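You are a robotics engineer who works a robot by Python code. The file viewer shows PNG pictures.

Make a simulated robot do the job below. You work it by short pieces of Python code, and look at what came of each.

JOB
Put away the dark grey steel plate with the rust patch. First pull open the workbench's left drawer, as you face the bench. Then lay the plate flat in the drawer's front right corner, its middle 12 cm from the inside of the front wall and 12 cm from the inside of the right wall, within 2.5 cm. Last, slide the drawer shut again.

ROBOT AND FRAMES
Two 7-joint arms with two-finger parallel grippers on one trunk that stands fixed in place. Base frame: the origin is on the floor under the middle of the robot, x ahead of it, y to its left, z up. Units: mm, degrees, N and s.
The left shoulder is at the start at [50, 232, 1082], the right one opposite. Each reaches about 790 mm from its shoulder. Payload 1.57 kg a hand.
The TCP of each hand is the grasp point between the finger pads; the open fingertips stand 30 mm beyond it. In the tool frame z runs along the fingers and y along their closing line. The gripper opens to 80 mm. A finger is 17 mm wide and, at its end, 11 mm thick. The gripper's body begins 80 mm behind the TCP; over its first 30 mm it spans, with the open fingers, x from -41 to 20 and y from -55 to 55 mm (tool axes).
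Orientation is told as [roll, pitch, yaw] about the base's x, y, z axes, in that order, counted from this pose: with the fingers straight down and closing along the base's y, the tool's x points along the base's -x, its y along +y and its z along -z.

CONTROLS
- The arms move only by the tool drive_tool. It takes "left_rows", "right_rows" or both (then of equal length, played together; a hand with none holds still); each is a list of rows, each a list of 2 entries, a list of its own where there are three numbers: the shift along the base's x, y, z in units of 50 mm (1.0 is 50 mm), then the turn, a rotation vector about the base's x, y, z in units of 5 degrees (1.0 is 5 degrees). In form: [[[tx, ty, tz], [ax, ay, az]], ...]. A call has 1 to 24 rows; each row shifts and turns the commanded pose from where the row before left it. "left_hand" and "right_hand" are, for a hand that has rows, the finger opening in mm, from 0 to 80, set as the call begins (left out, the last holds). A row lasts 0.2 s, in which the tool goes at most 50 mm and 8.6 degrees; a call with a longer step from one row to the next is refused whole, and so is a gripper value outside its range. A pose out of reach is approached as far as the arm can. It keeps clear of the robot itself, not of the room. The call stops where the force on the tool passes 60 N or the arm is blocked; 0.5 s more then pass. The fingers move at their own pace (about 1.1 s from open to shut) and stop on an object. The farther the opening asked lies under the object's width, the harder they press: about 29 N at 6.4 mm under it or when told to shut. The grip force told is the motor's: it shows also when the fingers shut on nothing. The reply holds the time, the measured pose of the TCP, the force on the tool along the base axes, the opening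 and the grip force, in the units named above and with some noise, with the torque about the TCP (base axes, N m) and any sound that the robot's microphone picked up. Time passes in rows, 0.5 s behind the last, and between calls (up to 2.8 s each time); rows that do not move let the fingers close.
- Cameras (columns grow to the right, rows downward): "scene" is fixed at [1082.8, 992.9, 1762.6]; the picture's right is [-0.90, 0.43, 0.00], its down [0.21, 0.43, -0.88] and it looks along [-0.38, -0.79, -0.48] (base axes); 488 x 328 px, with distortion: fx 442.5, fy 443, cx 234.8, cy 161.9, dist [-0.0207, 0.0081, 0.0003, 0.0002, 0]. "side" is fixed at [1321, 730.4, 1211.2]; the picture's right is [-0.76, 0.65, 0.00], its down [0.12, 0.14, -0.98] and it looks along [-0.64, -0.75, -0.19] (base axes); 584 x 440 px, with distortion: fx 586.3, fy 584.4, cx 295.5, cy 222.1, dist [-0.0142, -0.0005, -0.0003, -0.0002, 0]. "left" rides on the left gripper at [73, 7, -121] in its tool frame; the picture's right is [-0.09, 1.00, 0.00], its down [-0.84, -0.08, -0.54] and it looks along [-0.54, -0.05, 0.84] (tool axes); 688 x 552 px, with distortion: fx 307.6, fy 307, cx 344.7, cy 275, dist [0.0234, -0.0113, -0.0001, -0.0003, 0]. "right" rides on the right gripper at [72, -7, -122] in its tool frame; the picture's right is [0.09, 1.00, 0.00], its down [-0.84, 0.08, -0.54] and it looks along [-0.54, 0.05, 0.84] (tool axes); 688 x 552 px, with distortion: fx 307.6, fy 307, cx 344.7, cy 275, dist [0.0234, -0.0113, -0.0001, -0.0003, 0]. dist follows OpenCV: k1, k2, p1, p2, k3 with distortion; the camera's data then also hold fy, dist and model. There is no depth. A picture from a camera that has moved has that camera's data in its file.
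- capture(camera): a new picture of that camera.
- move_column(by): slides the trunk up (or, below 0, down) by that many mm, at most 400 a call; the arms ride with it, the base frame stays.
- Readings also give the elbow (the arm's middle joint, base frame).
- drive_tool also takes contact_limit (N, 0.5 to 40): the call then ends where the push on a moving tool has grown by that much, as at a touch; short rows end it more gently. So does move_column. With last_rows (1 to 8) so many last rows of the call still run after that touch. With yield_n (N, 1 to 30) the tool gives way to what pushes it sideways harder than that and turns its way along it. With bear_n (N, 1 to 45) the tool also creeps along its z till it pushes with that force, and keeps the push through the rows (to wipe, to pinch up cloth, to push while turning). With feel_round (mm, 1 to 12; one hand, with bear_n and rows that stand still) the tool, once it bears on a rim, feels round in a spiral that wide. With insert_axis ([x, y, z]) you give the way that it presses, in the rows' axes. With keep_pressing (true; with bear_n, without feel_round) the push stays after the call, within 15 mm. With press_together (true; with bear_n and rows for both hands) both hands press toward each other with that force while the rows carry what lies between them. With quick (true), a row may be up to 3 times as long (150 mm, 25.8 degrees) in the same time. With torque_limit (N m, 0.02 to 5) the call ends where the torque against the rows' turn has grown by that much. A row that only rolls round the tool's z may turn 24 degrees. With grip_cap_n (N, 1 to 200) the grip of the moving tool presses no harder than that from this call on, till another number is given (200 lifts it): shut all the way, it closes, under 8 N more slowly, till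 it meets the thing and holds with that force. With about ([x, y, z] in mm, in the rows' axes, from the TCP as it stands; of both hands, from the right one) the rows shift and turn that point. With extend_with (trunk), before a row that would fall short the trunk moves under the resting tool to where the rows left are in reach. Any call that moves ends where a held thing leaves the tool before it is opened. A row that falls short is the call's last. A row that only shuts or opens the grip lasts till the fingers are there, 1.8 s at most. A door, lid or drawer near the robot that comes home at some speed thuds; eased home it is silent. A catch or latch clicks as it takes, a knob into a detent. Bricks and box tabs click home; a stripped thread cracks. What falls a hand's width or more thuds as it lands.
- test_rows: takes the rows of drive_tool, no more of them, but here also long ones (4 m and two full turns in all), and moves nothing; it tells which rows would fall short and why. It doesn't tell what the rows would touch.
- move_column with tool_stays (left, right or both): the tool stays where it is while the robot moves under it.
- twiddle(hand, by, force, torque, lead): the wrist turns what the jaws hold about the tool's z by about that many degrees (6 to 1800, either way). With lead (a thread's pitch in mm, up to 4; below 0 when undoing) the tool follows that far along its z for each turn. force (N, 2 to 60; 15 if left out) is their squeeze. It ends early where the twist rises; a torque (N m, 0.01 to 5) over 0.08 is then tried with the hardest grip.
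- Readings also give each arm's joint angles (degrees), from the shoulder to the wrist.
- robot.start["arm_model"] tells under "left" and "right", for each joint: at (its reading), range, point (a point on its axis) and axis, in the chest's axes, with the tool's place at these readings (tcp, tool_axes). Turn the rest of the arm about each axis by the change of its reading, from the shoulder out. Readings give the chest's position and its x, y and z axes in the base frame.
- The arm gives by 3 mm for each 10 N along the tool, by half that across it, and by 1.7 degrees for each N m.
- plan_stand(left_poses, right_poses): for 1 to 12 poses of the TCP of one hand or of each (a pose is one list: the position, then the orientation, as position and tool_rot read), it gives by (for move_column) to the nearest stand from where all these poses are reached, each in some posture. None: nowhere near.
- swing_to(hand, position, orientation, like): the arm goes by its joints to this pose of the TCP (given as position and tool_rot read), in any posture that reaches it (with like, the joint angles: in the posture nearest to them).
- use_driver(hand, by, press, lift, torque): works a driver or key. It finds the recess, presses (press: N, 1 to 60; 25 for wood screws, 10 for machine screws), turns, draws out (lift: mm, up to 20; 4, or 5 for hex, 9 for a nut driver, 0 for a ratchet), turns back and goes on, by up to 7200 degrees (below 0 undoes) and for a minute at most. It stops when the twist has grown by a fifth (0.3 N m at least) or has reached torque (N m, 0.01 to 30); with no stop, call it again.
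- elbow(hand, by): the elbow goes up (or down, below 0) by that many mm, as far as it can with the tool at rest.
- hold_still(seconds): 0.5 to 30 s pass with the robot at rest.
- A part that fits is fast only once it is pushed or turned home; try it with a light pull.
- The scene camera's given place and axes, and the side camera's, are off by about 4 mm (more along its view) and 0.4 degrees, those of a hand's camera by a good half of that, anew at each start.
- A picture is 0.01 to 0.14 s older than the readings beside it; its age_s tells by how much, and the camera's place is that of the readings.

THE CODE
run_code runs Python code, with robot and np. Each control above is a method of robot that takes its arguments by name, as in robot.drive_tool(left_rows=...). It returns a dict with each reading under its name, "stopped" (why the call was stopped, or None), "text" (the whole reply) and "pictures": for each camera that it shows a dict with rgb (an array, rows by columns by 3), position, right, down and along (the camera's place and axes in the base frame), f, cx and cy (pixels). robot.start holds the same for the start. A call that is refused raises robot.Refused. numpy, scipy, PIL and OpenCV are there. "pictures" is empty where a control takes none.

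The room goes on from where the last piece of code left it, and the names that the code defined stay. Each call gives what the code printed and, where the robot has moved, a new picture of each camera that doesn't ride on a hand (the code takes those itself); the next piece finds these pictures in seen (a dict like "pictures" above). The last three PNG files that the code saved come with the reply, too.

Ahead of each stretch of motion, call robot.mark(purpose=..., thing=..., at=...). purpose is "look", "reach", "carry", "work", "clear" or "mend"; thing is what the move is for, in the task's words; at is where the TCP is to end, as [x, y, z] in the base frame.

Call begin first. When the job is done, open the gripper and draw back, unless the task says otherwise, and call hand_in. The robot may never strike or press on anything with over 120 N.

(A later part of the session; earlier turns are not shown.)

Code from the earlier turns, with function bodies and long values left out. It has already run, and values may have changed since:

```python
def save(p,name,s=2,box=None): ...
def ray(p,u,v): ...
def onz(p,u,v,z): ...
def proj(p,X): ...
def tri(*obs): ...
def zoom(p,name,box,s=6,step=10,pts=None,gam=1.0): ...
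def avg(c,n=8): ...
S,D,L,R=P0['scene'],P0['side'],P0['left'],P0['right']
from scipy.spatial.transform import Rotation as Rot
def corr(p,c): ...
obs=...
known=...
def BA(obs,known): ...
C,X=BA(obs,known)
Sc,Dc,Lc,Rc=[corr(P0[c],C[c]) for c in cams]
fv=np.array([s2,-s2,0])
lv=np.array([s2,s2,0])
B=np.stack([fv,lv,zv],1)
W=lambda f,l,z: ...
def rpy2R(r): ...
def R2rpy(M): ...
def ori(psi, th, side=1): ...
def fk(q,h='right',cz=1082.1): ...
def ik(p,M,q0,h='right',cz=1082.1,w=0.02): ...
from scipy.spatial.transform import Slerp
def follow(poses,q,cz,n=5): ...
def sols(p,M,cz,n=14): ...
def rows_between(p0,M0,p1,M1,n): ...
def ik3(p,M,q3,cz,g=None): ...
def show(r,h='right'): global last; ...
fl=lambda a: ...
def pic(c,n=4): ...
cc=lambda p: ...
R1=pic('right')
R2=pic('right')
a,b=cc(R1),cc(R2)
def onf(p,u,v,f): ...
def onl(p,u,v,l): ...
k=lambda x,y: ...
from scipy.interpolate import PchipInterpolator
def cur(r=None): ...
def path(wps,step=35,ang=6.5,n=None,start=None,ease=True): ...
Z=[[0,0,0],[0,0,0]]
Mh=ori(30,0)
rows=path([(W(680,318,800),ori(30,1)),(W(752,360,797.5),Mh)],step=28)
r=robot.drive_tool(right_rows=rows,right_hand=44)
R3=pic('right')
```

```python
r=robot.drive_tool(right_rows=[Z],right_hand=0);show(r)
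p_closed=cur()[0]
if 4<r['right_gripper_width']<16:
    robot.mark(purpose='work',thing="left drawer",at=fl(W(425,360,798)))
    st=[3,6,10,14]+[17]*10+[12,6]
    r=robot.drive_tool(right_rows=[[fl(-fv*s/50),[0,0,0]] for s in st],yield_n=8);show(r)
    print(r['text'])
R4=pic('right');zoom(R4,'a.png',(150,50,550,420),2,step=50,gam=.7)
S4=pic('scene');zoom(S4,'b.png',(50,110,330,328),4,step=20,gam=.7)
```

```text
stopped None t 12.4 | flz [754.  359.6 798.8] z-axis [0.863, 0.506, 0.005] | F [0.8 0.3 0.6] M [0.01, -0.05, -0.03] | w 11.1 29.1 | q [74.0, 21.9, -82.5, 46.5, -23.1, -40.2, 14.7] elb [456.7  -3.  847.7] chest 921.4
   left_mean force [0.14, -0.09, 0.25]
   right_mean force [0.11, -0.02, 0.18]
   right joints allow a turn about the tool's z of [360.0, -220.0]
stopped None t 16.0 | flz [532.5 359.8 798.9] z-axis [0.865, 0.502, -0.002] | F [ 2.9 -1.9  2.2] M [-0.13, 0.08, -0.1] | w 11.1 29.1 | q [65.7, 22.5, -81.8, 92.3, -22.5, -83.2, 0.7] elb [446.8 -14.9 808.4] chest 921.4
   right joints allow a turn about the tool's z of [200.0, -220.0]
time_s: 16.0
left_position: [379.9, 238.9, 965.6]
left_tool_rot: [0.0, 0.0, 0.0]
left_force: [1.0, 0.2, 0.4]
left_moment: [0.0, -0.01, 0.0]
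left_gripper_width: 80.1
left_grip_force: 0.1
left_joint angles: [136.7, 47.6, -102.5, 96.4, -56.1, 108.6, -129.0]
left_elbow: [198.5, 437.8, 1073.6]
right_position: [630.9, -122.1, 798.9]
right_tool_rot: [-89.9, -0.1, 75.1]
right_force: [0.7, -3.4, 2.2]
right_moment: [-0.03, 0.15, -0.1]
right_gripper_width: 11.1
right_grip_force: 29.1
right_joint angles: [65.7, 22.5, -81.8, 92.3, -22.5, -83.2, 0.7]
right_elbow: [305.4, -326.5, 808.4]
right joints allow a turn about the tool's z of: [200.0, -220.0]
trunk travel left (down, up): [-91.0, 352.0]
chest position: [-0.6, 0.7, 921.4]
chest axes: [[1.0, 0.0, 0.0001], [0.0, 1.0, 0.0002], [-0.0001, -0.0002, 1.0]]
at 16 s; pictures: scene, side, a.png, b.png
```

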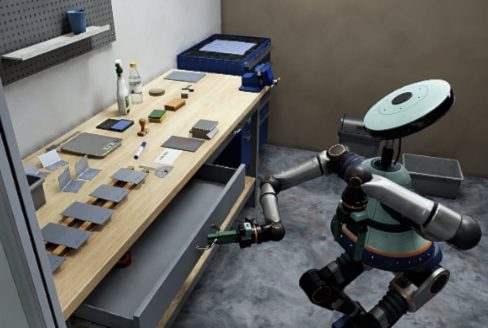

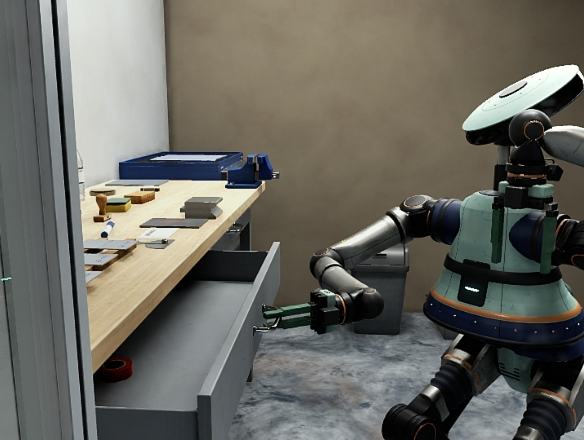

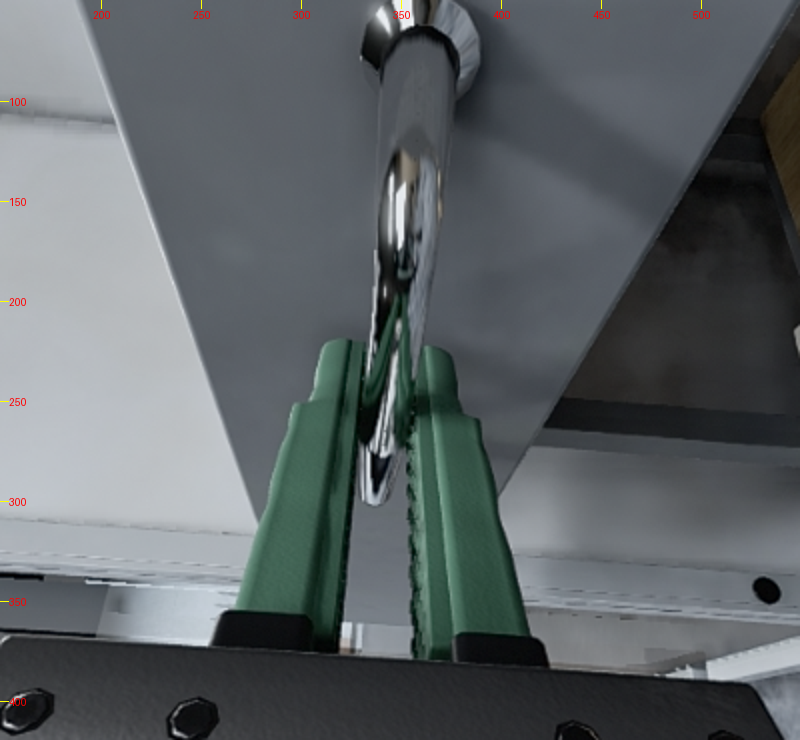

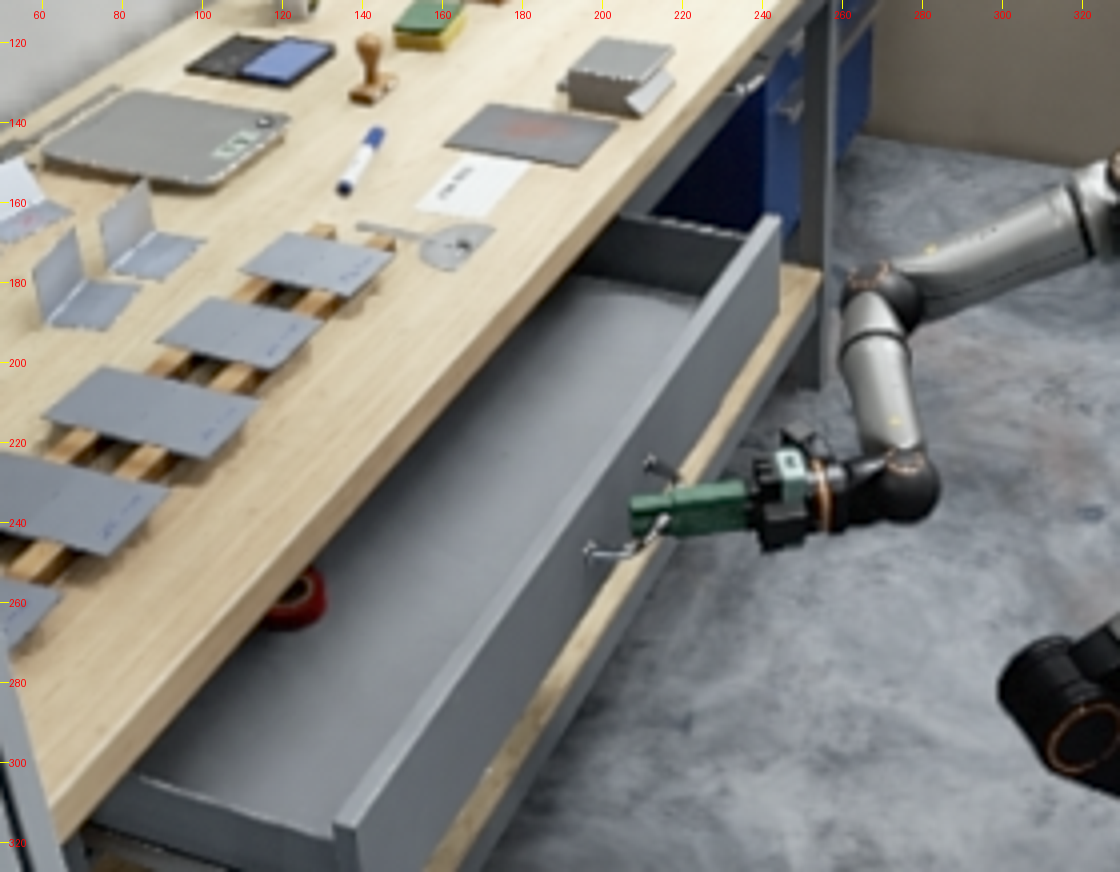

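```python
S4=pic('scene',8);D4=pic('side',8)
zoom(S4,'a.png',(180,150,260,210),12,step=10,gam=.6)
zoom(D4,'b.png',(170,230,300,320),9,step=10,gam=.6)
```

```text
at 16 s; pictures: a.png, b.png
```

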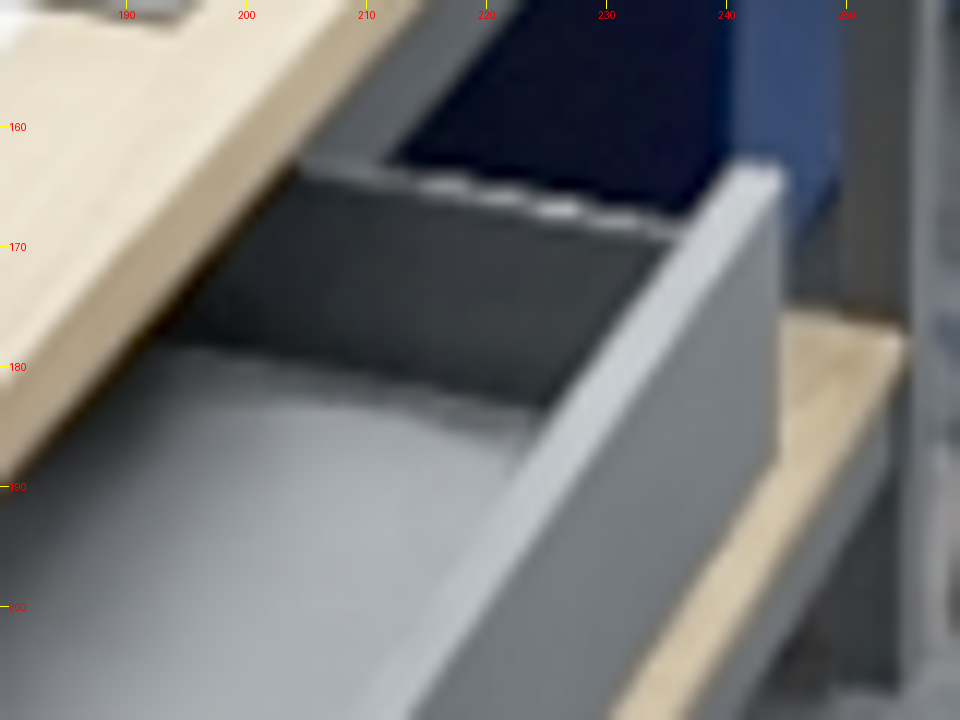

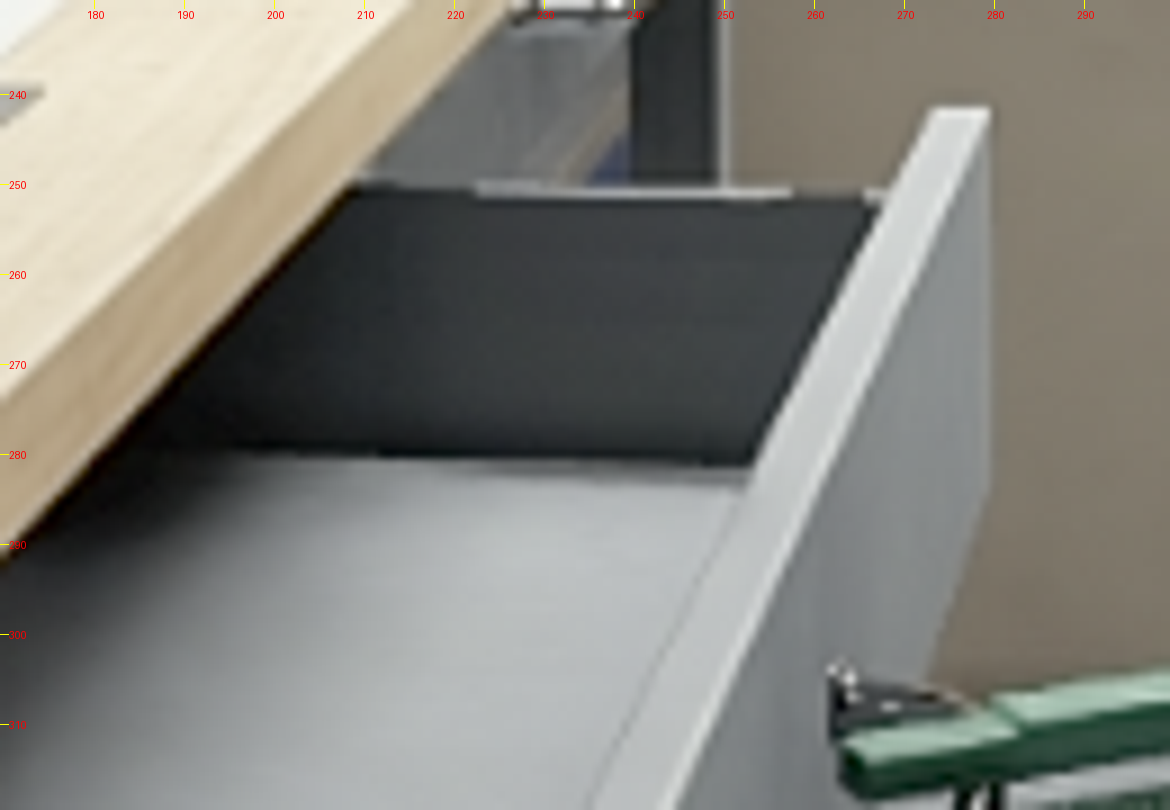

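```python
a,b=cc(S4),cc(D4)
for n,o in [('front top outer R',[(a,244.8,163.2),(b,279.5,241.3)]),('front top inner R',[(a,240.7,162.7),(b,273,241.3)]),('front bottom outer R',[(a,244.5,187.5),(b,279.6,283.5)])]:
    x,e=tri(*o);print(n,x@B,e)
def line_f(*obs):
    # line along f seen in several pictures: its l and z
    A=[];bb=[]
    for p,u,v in obs:
        o,d=ray(p,u,v);o=o@B;d=d@B;n=np.array([d[2],-d[1]]);n/=np.linalg.norm(n);A.append(n);bb.append(n@o[1:])
    return np.linalg.lstsq(np.array(A),np.array(bb),rcond=None)[0]
print('floor/right wall',line_f((a,200,179),(a,222,183),(b,210,280.2),(b,250,281.3)))
print('top/right wall',line_f((a,210,165),(a,232,169),(b,220,251),(b,260,251.8)))
zoom(S4,'a.png',(60,270,180,328),9,step=10,gam=.6)
zoom(D4,'b.png',(90,340,260,440),7,step=10,gam=.6)
```

```text
front top outer R [574.6 -75.  855.1] [0.8, 0.8]
front top inner R [592.  -72.9 855.3] [0.9, 0.9]
front bottom outer R [574.2 -72.9 736.7] [0.3, 0.3]
floor/right wall [-62.1 744.3]
top/right wall [-52.9 830. ]
at 16 s; pictures: a.png, b.png
```

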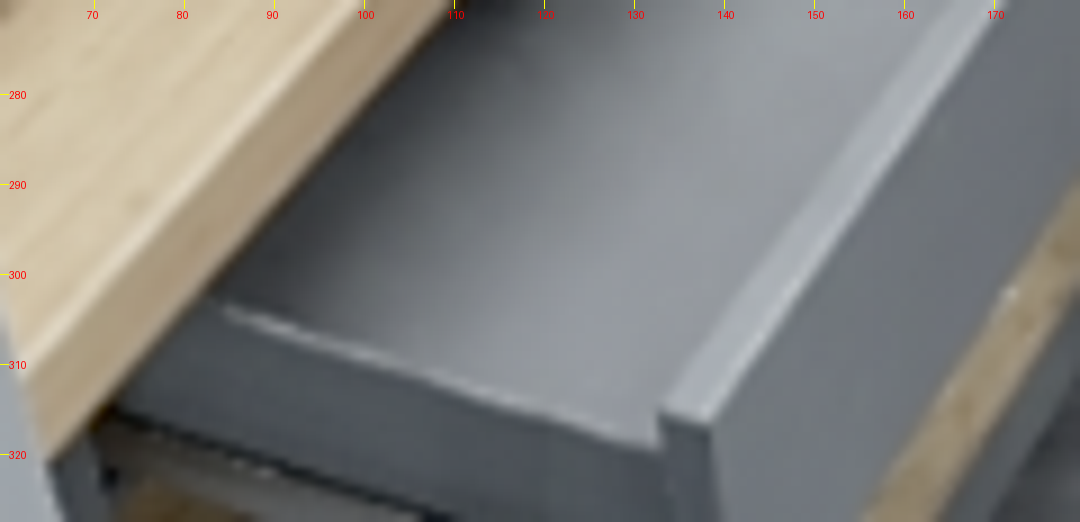

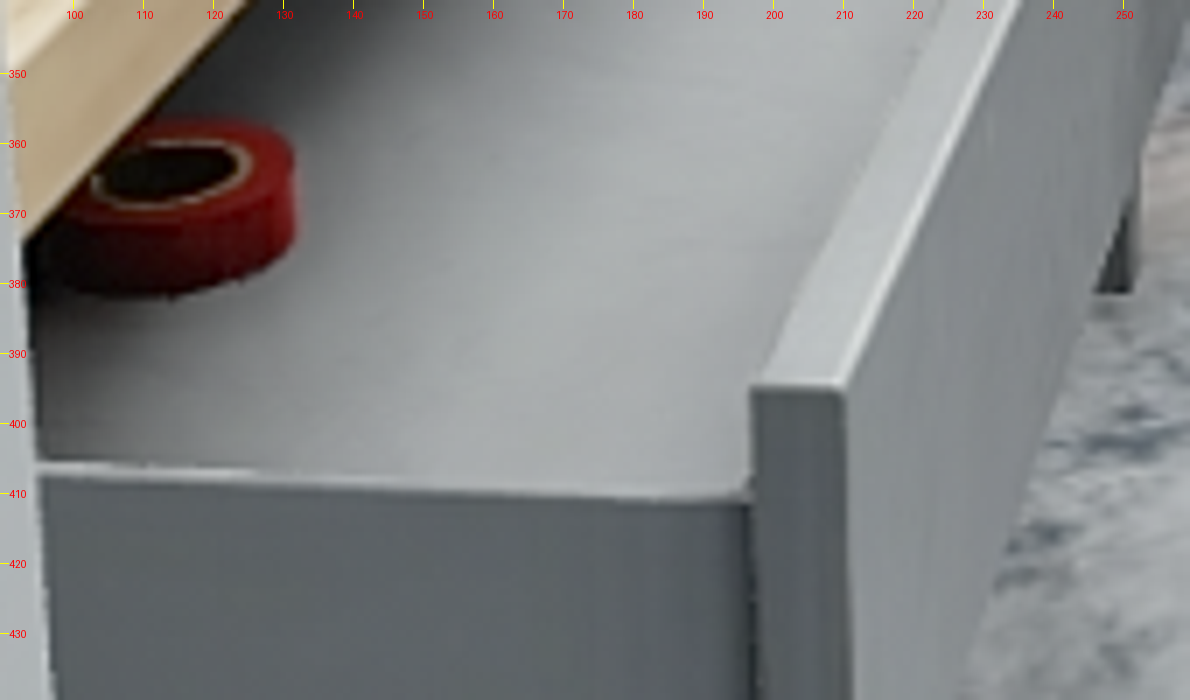

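```python
robot.mark(purpose='work',thing="left drawer",at=fl(W(410,360,798)))
r=robot.elbow(hand='right',by=150);show(r)
rows=[[fl(-fv*20.5/50),[0,0,0]] for s in range(6)]
t=robot.test_rows(right_rows=rows)['text'];print(t)
if r['right_elbow'][2]>930 and 'every' in t:
    r=robot.drive_tool(right_rows=rows,contact_limit=14);show(r)
S5=pic('scene');zoom(S5,'b.png',(50,110,360,328),4,step=20,gam=.7)
```

```text
stopped None t 17.7 | flz [531.2 359.1 799.4] z-axis [0.863, 0.504, 0.007] | F [ 2.8 -2.8  3.7] M [0.08, -0.01, 0.07] | w 11.1 28.7 | q [99.0, 14.3, -126.6, 92.4, 7.0, -88.0, 34.5] elb [441.7  34.3 953.9] chest 921.0
every row is in reach
stopped None t 23.0 | flz [411.  358.7 797.6] z-axis [0.865, 0.502, 0.003] | F [ 4.6 -0.5  3.9] M [-0.01, 0.01, -0.07] | w 11.1 29.1 | q [96.0, 2.6, -120.6, 99.7, 11.6, -107.4, 32.4] elb [405.8  82.  942.9] chest 921.9
   right joints allow a turn about the tool's z of [200.0, -230.0]
at 23 s; pictures: scene, side, b.png
```

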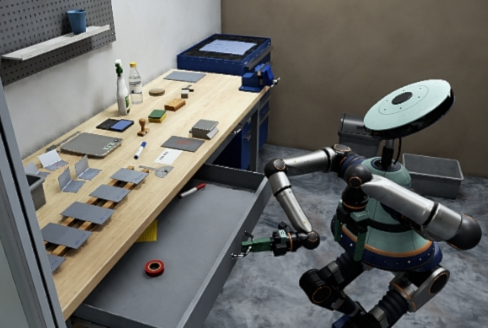

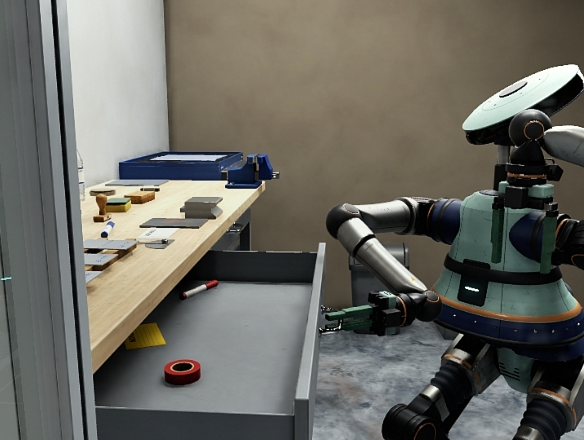

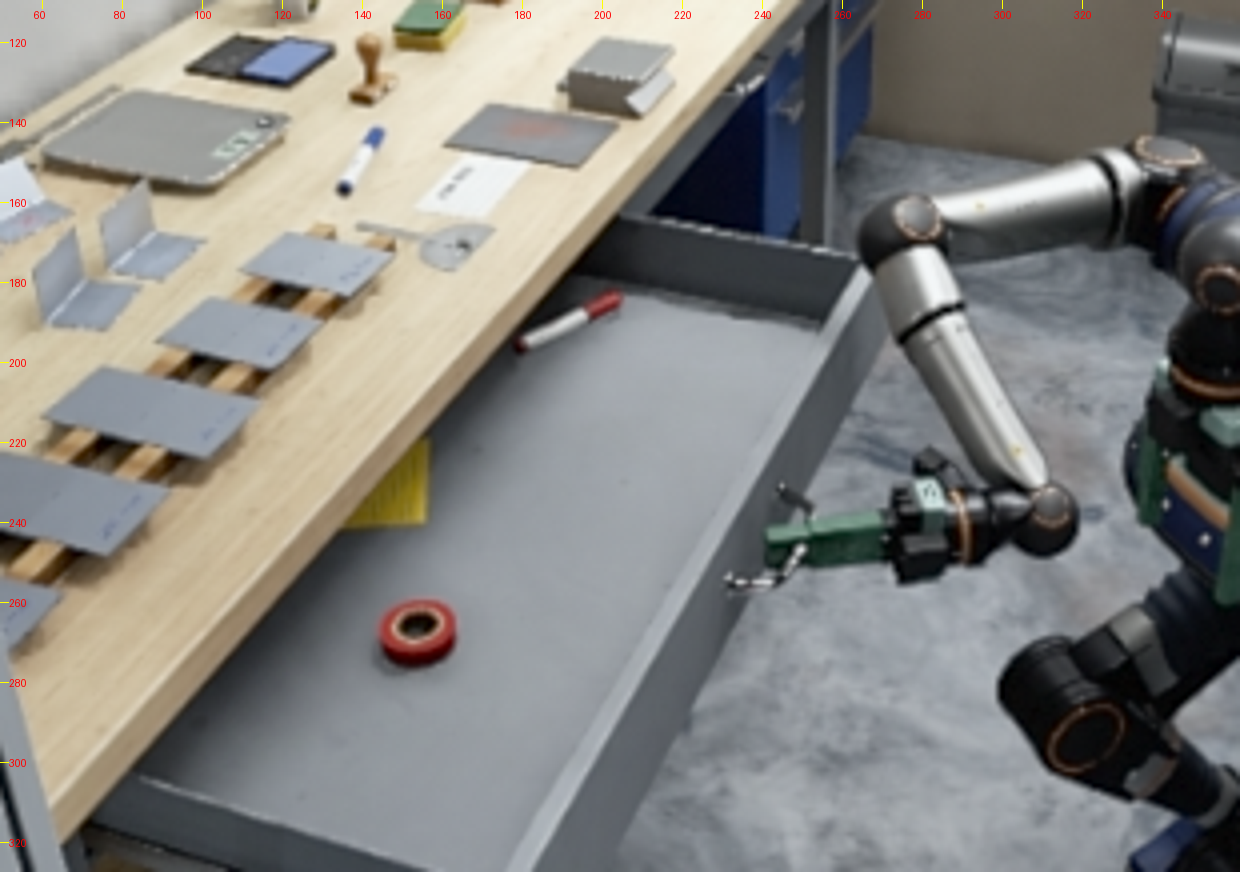

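```python
p_open=cur()[0]
S5=pic('scene',8);D5=pic('side',8)
a,b=cc(S5),cc(D5)
print('marker',onz(a,204,183.5,754)@B,onz(a,179,195.5,754)@B)
wps=[(W(378,325,799),ori(44,2)),(W(385,290,880),ori(48,22)),(W(450,230,950),ori(42,38)),(W(640,60,985),ori(18,48)),(W(800,-69,975),ori(0,50))]
g=np.array(last['right_joint angles'])
for p,M in wps:
    for q3 in (-105,-120,-135):
        q,e=ik3(p,M,q3,922,g);pts=fk(q,cz=922)[2];print(q,round(e,1),pts[3]@B,pts[5]@B)
    print()
rows=path(wps,step=34);print(len(rows))
print(robot.test_rows(right_rows=rows)['text'])
zoom(D5,'b.png',(110,230,340,400),5,step=10,gam=.6)
```

```text
marker [740.5 -18.1 754. ] [800.2 103.7 754. ]
[  79.9   19.  -105.   118.6  -12.7 -103.    11.9] 0.0 [451.9  13.9 867.1] [227.  179.2 806.3]
[  96.    12.5 -120.   118.6    1.3 -104.7   29.6] 0.0 [438.3  43.4 942.5] [227.  179.2 806.3]
[ 112.5   -0.2 -135.   118.6   18.3 -101.    51.2] 0.0 [ 384.9   78.  1021.8] [227.  179.2 806.3]

[ 115.    28.  -105.   129.8   37.8  -87.5   16. ] 0.0 [ 459.2  -40.6 1031. ] [254.7 145.3 958.7]
[ 131.2   21.9 -120.   129.8   43.2  -76.8   28.6] 0.0 [ 419.1  -41.6 1098.8] [254.7 145.3 958.7]
[ 148.     9.4 -135.   129.8   46.7  -61.9   44.4] 0.0 [ 341.8  -34.6 1162.8] [254.7 145.3 958.7]

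[ 134.    42.3 -105.   121.    73.7  -78.2   -6.6] 0.0 [ 449.5 -138.8 1078.5] [ 327.   119.3 1079.3]
[ 147.1   38.1 -120.   121.    78.8  -67.4   -3.8] 0.0 [ 417.5 -148.6 1119.9] [ 327.   119.3 1079.3]
[ 159.6   30.1 -135.   121.    84.9  -54.    -1.6] 0.0 [ 369.1 -150.7 1162.5] [ 327.   119.3 1079.3]

[ 136.1   64.6 -105.    99.7   77.3  -91.5  -33.7] 0.0 [ 454.8 -237.9 1022.1] [ 506.4   16.6 1141.1]
[ 147.5   62.5 -120.    99.7   81.8  -85.9  -32.7] 0.0 [ 441.9 -244.4 1044.3] [ 506.4   16.6 1141.1]
[ 158.1   58.5 -135.    99.7   87.3  -79.2  -32.1] 0.0 [ 424.7 -248.  1070.8] [ 506.4   16.6 1141.1]

[ 129.1   64.  -105.    62.7   69.5  -84.7  -52.2] 0.0 [ 463.3 -227.5 1010.2] [ 665.   -69.  1135.9]
[ 137.9   62.4 -120.    62.7   76.5  -80.5  -50.9] 0.0 [ 455.6 -230.4 1027.8] [ 665.   -69.  1135.9]
[ 145.7   59.5 -135.    62.7   84.3  -75.6  -50.1] 0.0 [ 446.4 -230.4 1047.8] [ 665.   -69.  1135.9]

24
every row is in reach
at 23 s; pictures: scene, side, b.png
```

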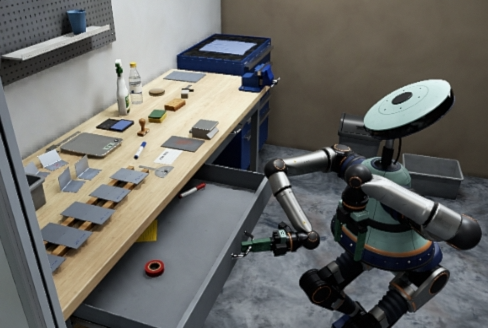

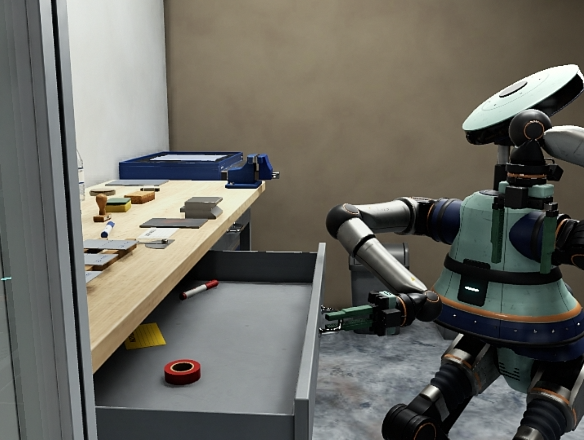

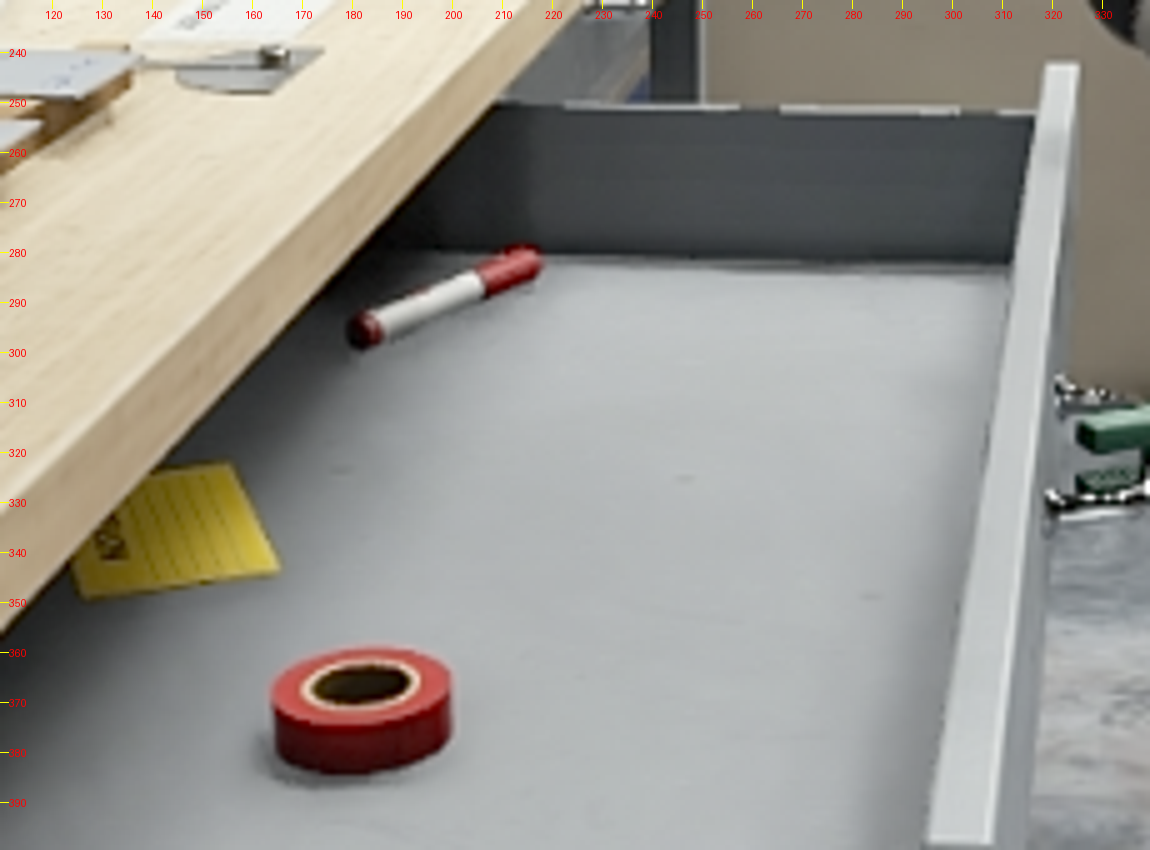

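```python
robot.mark(purpose='clear',thing="left drawer's handle",at=fl(W(372,305,825)))
r=robot.drive_tool(right_rows=[Z],right_hand=40);show(r)
rows=path([(W(370,325,801),ori(44,4)),(W(372,305,825),ori(47,12))],step=22,ang=5)
t=robot.test_rows(right_rows=rows)['text'];print(t)
if 'every' in t:
    r=robot.drive_tool(right_rows=rows);show(r)
```

```text
stopped None t 24.6 | flz [410.6 358.7 797.4] z-axis [0.865, 0.502, 0.003] | F [-0.7 -0.1  0.3] M [0.01, -0.04, 0.0] | w 40.4 0.0 | q [96.0, 2.6, -120.6, 99.8, 11.5, -107.4, 32.4] elb [405.8  82.  942.9] chest 921.9
   left_mean force [0.21, -0.05, 0.16]
   right_mean force [0.27, -0.04, 0.0]
   right joints allow a turn about the tool's z of [200.0, -230.0]
every row is in reach
stopped None t 26.3 | flz [371.  307.1 825.9] z-axis [0.669, 0.713, -0.21] | F [-0.5 -1.2 -0.4] M [-0.0, -0.01, 0.01] | w 40.4 0.0 | q [106.2, 17.6, -115.9, 127.5, 17.4, -97.4, 28.1] elb [443.9  18.3 994. ] chest 921.8
   right joints allow a turn about the tool's z of [220.0, -250.0]
at 26 s; pictures: scene, side
```

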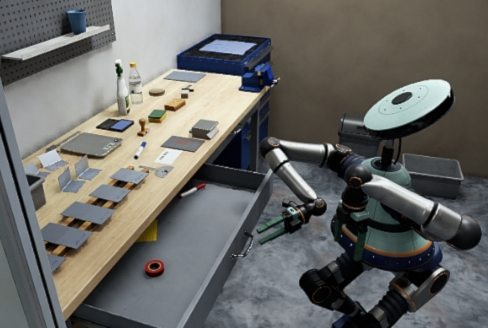

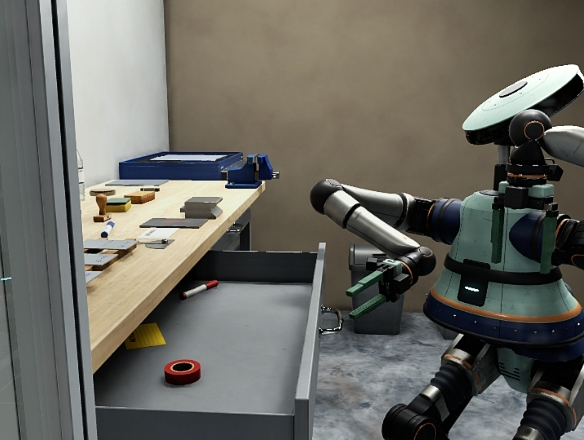

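```python
robot.mark(purpose='reach',thing="dark grey steel plate with the rust patch",at=fl(W(838,-69,934)))
wps=[(W(385,280,890),ori(47,25)),(W(455,220,955),ori(40,38)),(W(640,55,985),ori(17,47)),(W(790,-69,975),ori(0,50))]
rows=path(wps,step=36)
t=robot.test_rows(right_rows=rows)['text'];print(t)
if 'every' in t:
    r=robot.drive_tool(right_rows=rows,right_hand=0);show(r)
R6=pic('right');zoom(R6,'a.png',(0,0,688,552),2,step=50)
```

```text
every row is in reach
stopped None t 30.6 | flz [791.1 -69.9 974. ] z-axis [0.64, 0.007, -0.768] | F [-1.   0.6 -1. ] M [0.0, 0.01, -0.03] | w 0.0 22.0 | q [126.7, 66.1, -99.7, 65.9, 67.3, -87.2, -51.6] elb [ 461.1 -233.8 1003.4] chest 921.5
   right joints allow a turn about the tool's z of [220.0, -120.0]
at 31 s; pictures: scene, side, a.png
```

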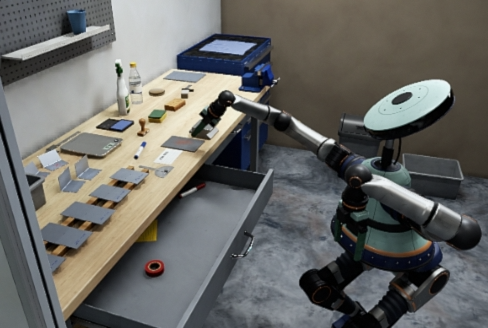

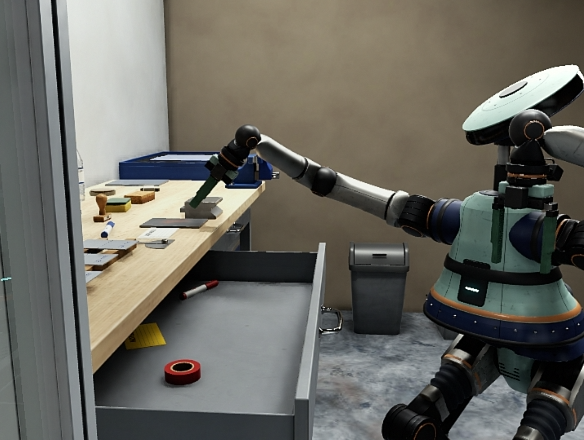

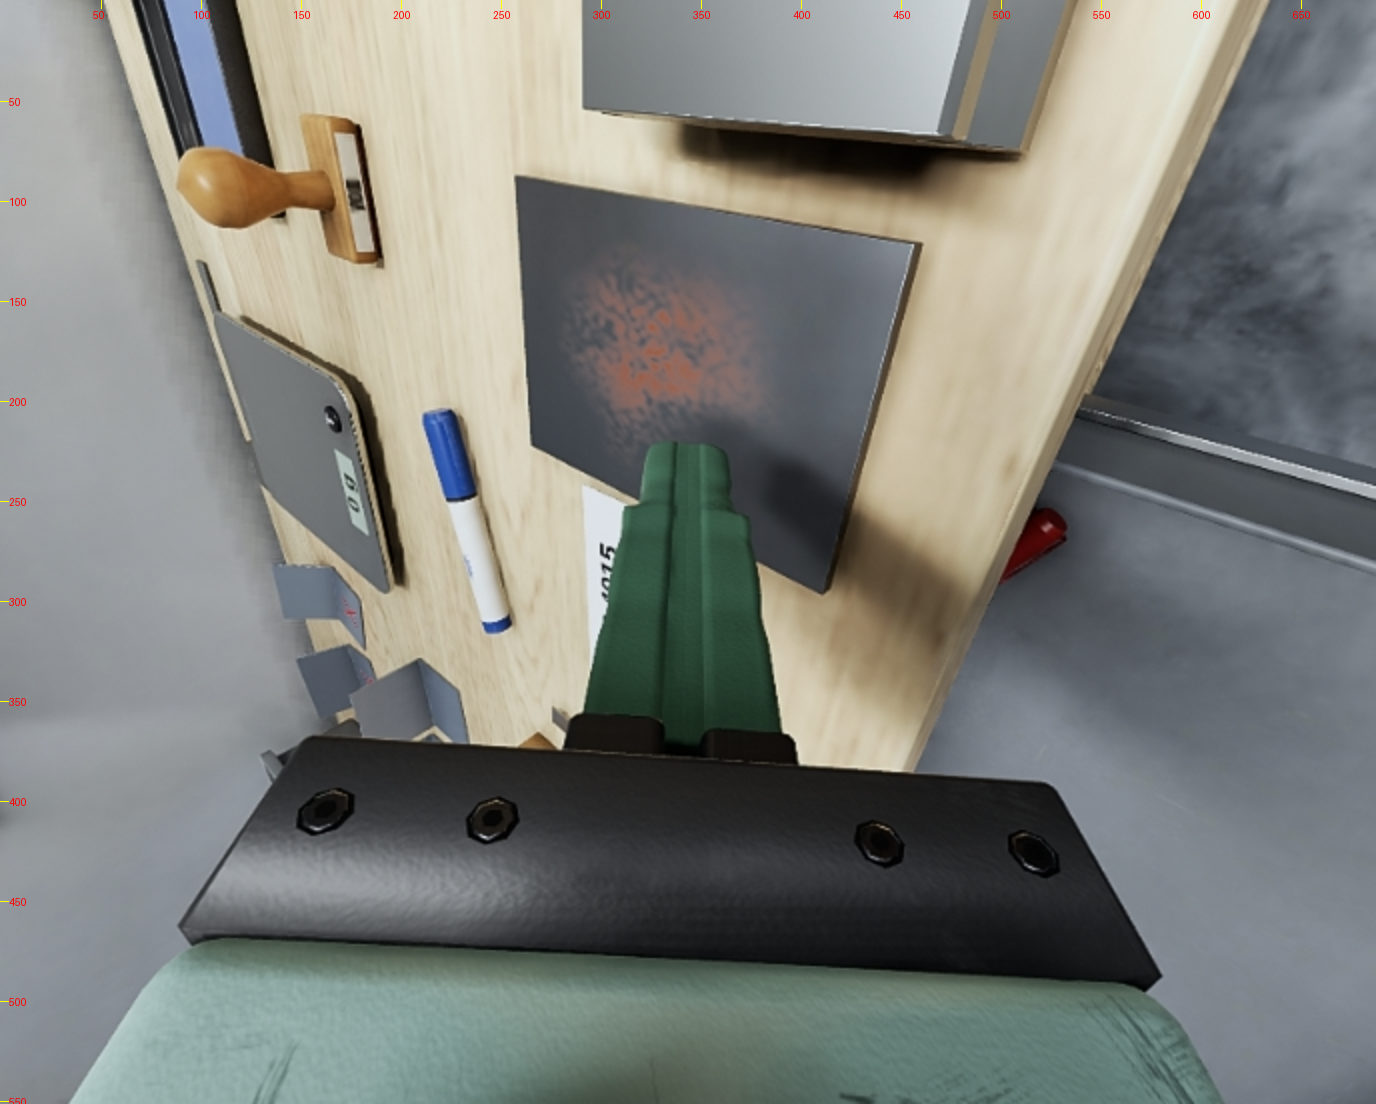

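```python
k=lambda x,y:(x/2-.5,y/2-.5)
obs['BR'].append((R6,*k(515,176)));obs['FR'].append((R6,*k(914,243)));obs['FL'].append((R6,*k(824,594)));obs['BL'].append((R6,*k(531,444)));obs['vb'].append((R6,*k(583,108)))
k16=lambda x,y:(x/1.6-.5,y/1.6-.5)
obs['hRf']=[(R1,*k16(847,153)),(R2,*k16(589,123)),(D,159.5,305)];obs['hLf']+=[(R1,*k16(742,303)),(R2,*k16(553,292))]
C,X=BA(obs,known);print(C)
for n in X: print(n,X[n]@B)
a=cc(R6)
for xy in [(1268,0),(1085,400),(915,770)]: print('edge sil',onz(a,*k(*xy),861)@B,onz(a,*k(*xy),897)@B)
for xy in [(1228,0),(1060,400),(905,760)]: print('edge top',onz(a,*k(*xy),900)@B)
for xy in [(1100,400),(1370,485),(1100,412),(1370,498)]: print('wall top',onz(a,*k(*xy),829)@B)
for xy in [(1070,468),(1370,568)]: print('wall floor',onz(a,*k(*xy),746)@B)
zoom(R6,'a.png',(420,80,688,330),5,step=20,gam=.8)
```

```text
rms 0.4474677470508082
{'scene': array([-0.3,  4.2,  1.1, -0.2, -0.3, -0. ]), 'side': array([  0.4,   0.3, -11. ,  -0.4,   0.1,   0.1]), 'left': array([-0.4, -0. , -4.9, -0. , -0.1, -0. ]), 'right': array([ 2.4,  0.7, -2. , -0.1, -0.4, -0.2])}
BR [ 942.2 -127.7  904.6]
FR [ 782.5 -128.2  905. ]
FL [782.1 -18.8 904.6]
BL [941.9 -19.  905.1]
cFL [827.4 112.4 902.5]
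cBL [901.5 118.3 903.3]
pR [806.4 122.9 901.9]
pL [806.  211.7 902. ]
roll [874.8 225.3 475.5]
hLf [794.5 427.7 798.9]
hLc [755.4 412.5 799.1]
hRc [758.2 315.2 798. ]
rd [796.  -89.4 740. ]
vb [ 852.7 -148.4  949.8]
vbF [ 764.5 -148.8  907.3]
spout [864.3 519.6 424.8]
hRf [794.9 298.2 798. ]
edge sil [ 737.3 -179.9  861. ] [ 733.7 -173.7  897. ]
edge sil [737.7 -91.8 861. ] [ 734.  -100.7  897. ]
edge sil [738.1  77.4 861. ] [734.4  39.5 897. ]
edge top [ 739.3 -173.2  900. ]
edge top [ 738.6 -100.   900. ]
edge top [738.4  34.7 900. ]
wall top [736.9 -85.1 829. ]
wall top [667.5 -81.5 829. ]
wall top [735.4 -81.4 829. ]
wall top [665.8 -78.1 829. ]
wall floor [743.1 -32.1 746. ]
wall floor [635.3 -30.5 746. ]
at 31 s; pictures: a.png
```

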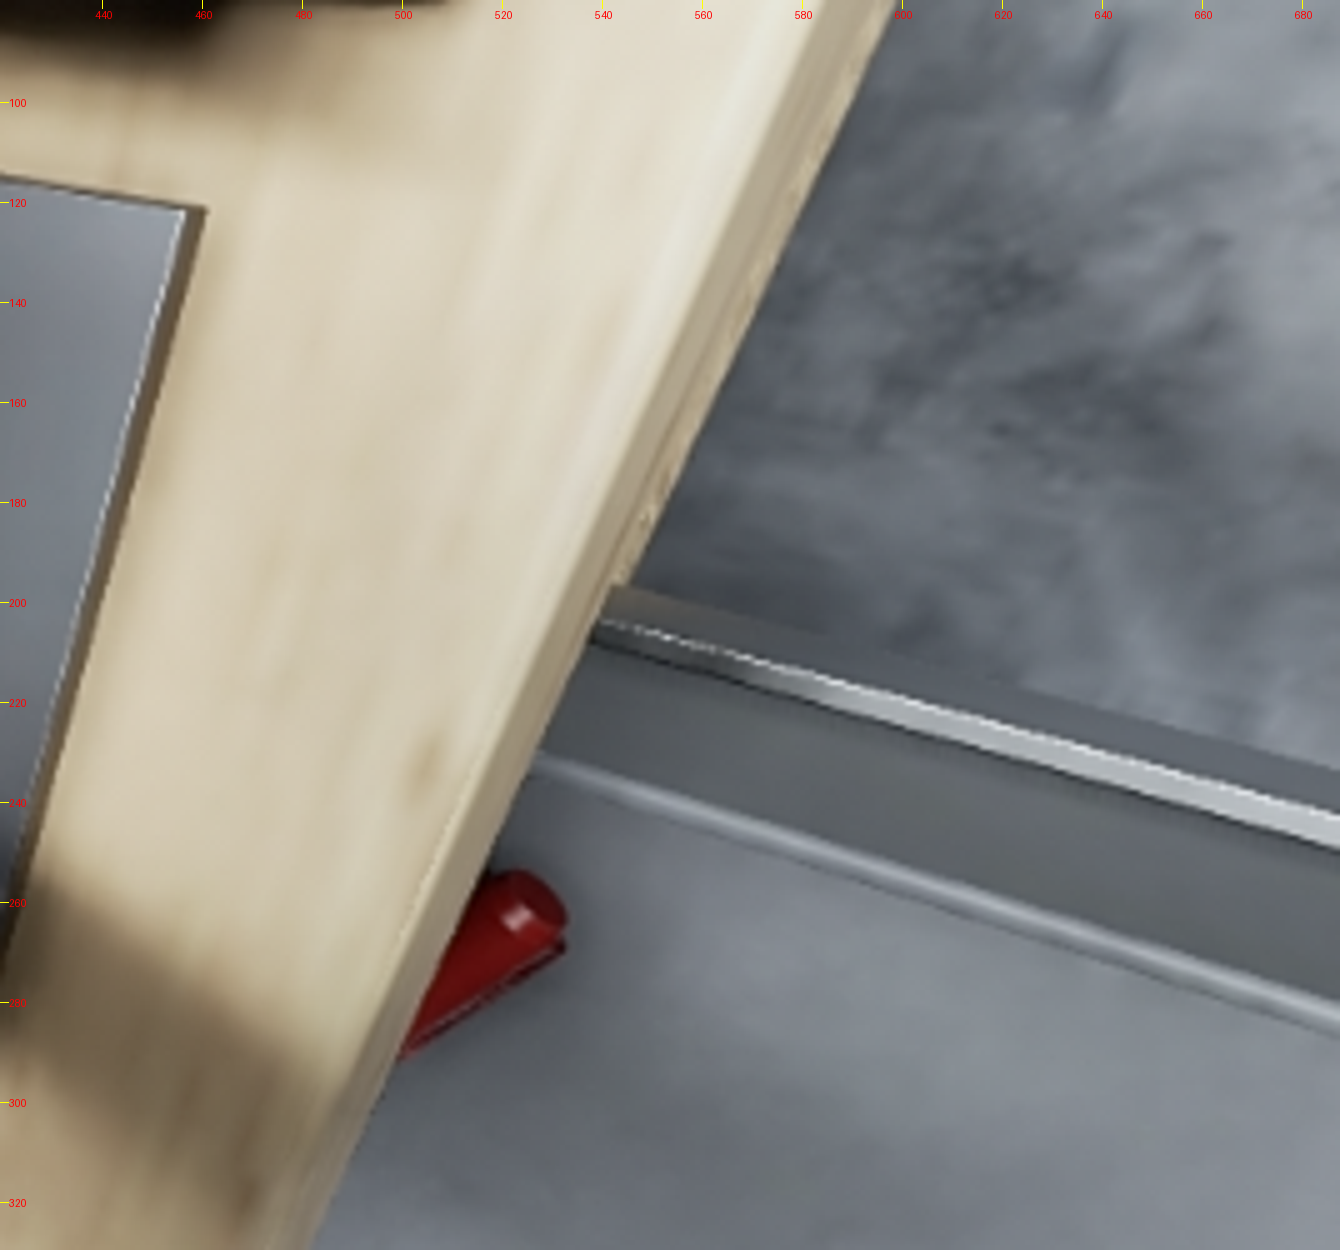

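```python
Md=ori(0,50)
robot.mark(purpose='reach',thing="dark grey steel plate with the rust patch",at=fl(W(844,-73.5,933)))
r=robot.drive_tool(right_rows=path([(W(844,-73.5,944),Md)],step=25));show(r)
r=robot.drive_tool(right_rows=[[[0,0,-2/50],[0,0,0]]]*9,contact_limit=6);show(r)
```

```text
stopped None t 31.7 | flz [843.  -74.4 944.7] z-axis [0.641, 0.002, -0.767] | F [-0.1  0.4  0.3] M [-0.0, -0.01, -0.04] | w 0.0 21.6 | q [119.5, 60.2, -99.4, 49.2, 69.3, -77.6, -59.0] elb [ 476.6 -197.7  997. ] chest 921.5
   right joints allow a turn about the tool's z of [230.0, -110.0]
stopped stopped in row 8 (right hand): the force on the tool changed by as much as was asked; the commanded pose now lies on the row's line, as far along as the tool got t 33.9 | flz [844.1 -72.4 935.4] z-axis [0.651, 0.001, -0.759] | F [-0.6 -0.   2.3] M [0.01, 0.04, 0.06] | w 0.0 21.4 | q [120.1, 61.7, -102.4, 52.3, 70.0, -75.7, -56.7] elb [ 474.4 -207.5  997.2] chest 923.3
   right joints allow a turn about the tool's z of [230.0, -110.0]
   stopped in row 8 (right hand) the force on the tool changed by as much as was asked; the commanded pose now lies on the row's line, as far along as the tool got
at 34 s; pictures: scene, side
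```

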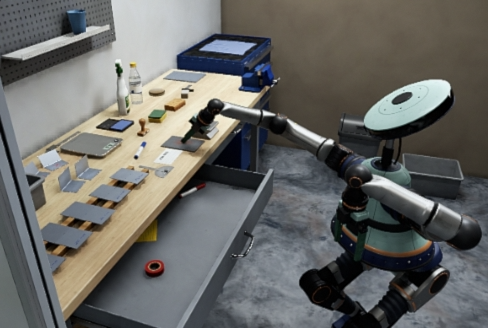

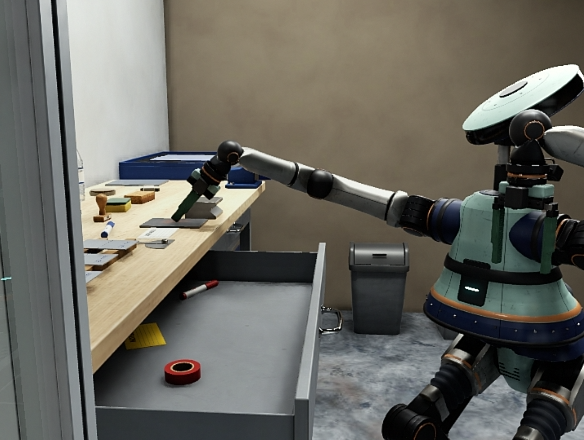

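```python
robot.mark(purpose='work',thing="dark grey steel plate with the rust patch",at=fl(W(744,-73.5,935)))
st=[0,0,0,3,6,8,8,8,8,8,6]
r=robot.drive_tool(right_rows=[[fl(-fv*s/50),[0,0,0]] for s in st],bear_n=12,insert_axis=[0,0,-1]);show(r)
R7=pic('right');zoom(R7,'a.png',(0,0,688,400),2,step=50)
```

```text
stopped None t 36.5 | flz [789.1 -71.3 935.6] z-axis [0.664, 0.005, -0.748] | F [ 6.8  1.  12.6] M [0.0, -0.33, 0.04] | w 0.0 21.2 | q [123.3, 71.5, -101.1, 74.7, 65.1, -82.9, -46.3] elb [ 460.8 -257.   981.6] chest 923.4
   right joints allow a turn about the tool's z of [220.0, -120.0]
at 36 s; pictures: scene, side, a.png
```

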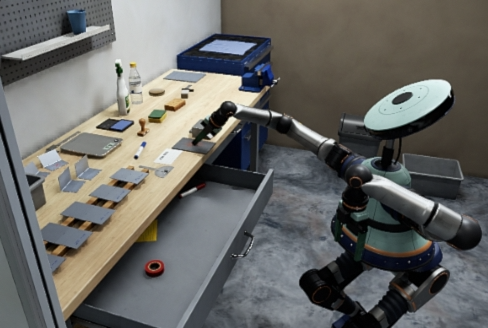

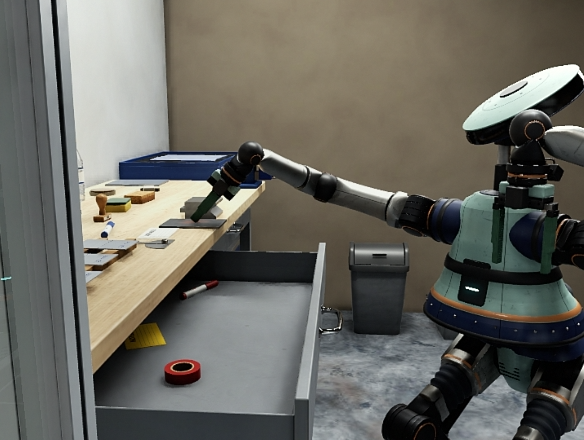

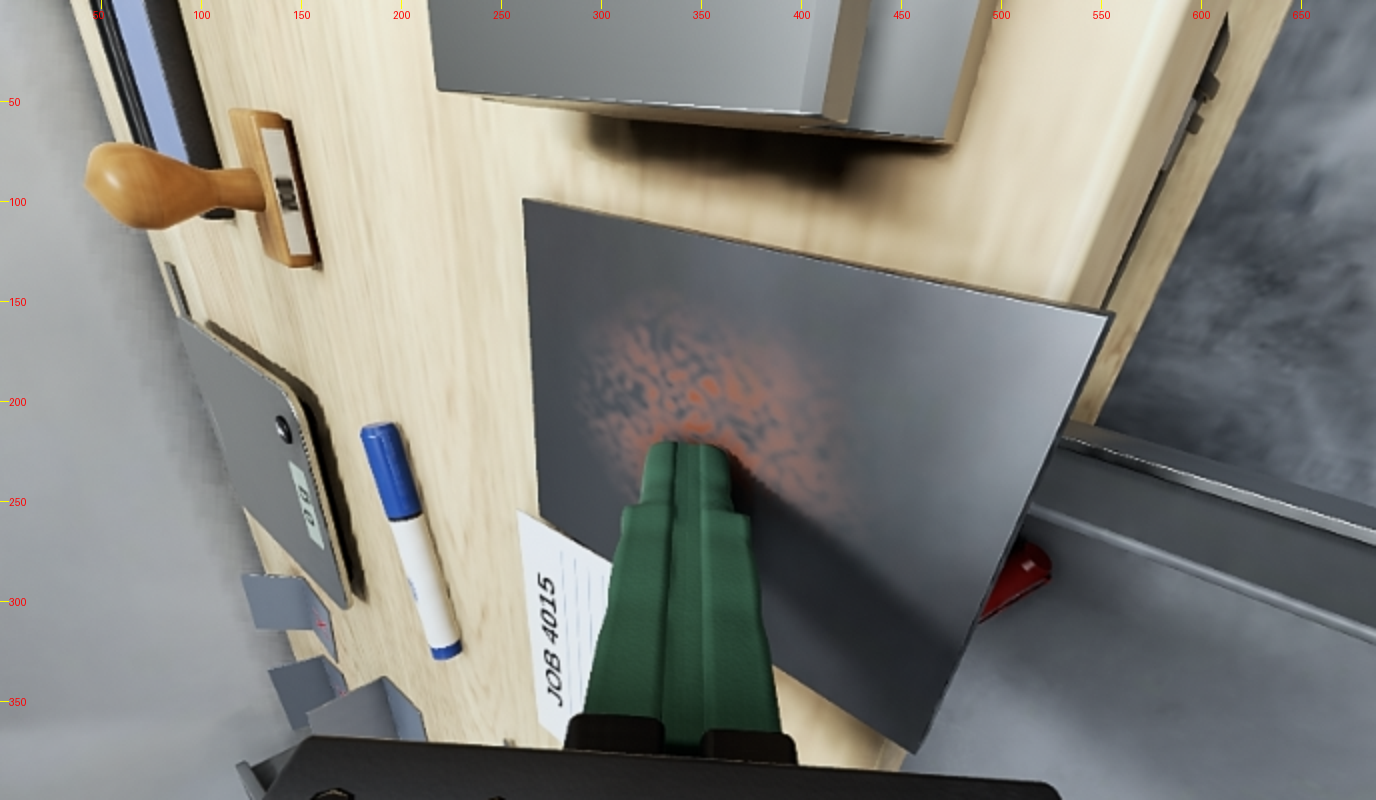

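```python
a=cc(R7)
cs=np.array([onz(a,*k(*xy),905)@B for xy in [(523,199),(1109,316),(917,754),(539,517)]]);print(cs)
print('card',onz(a,*k(517,510),901)@B)
d=float(np.clip(cs[1:3,0].mean()-683,30,46));print(d)
w=np.array([0,3,6,8,8,8,7,4,2]);st=w/w.sum()*d
r=robot.drive_tool(right_rows=[[fl((-fv-0.04*lv)*s/50),[0,0,0]] for s in st],bear_n=11,insert_axis=[0,0,-1]);show(r)
R8=pic('right');zoom(R8,'a.png',(0,0,688,400),2,step=50)
```

```text
[[ 890.1 -128.7  905. ]
 [ 731.  -129.5  905. ]
 [ 730.3  -21.2  905. ]
 [ 890.   -19.1  905. ]]
card [911.2 -11.4 901. ]
46.0
stopped None t 38.6 | flz [742.9 -72.  935.4] z-axis [0.66, 0.001, -0.751] | F [ 6.4  0.8 10.5] M [0.01, -0.28, 0.03] | w 0.0 21.3 | q [125.3, 77.4, -99.3, 88.5, 63.8, -89.7, -40.6] elb [ 445.3 -279.2  968.3] chest 923.4
   right joints allow a turn about the tool's z of [210.0, -130.0]
at 39 s; pictures: scene, side, a.png
```

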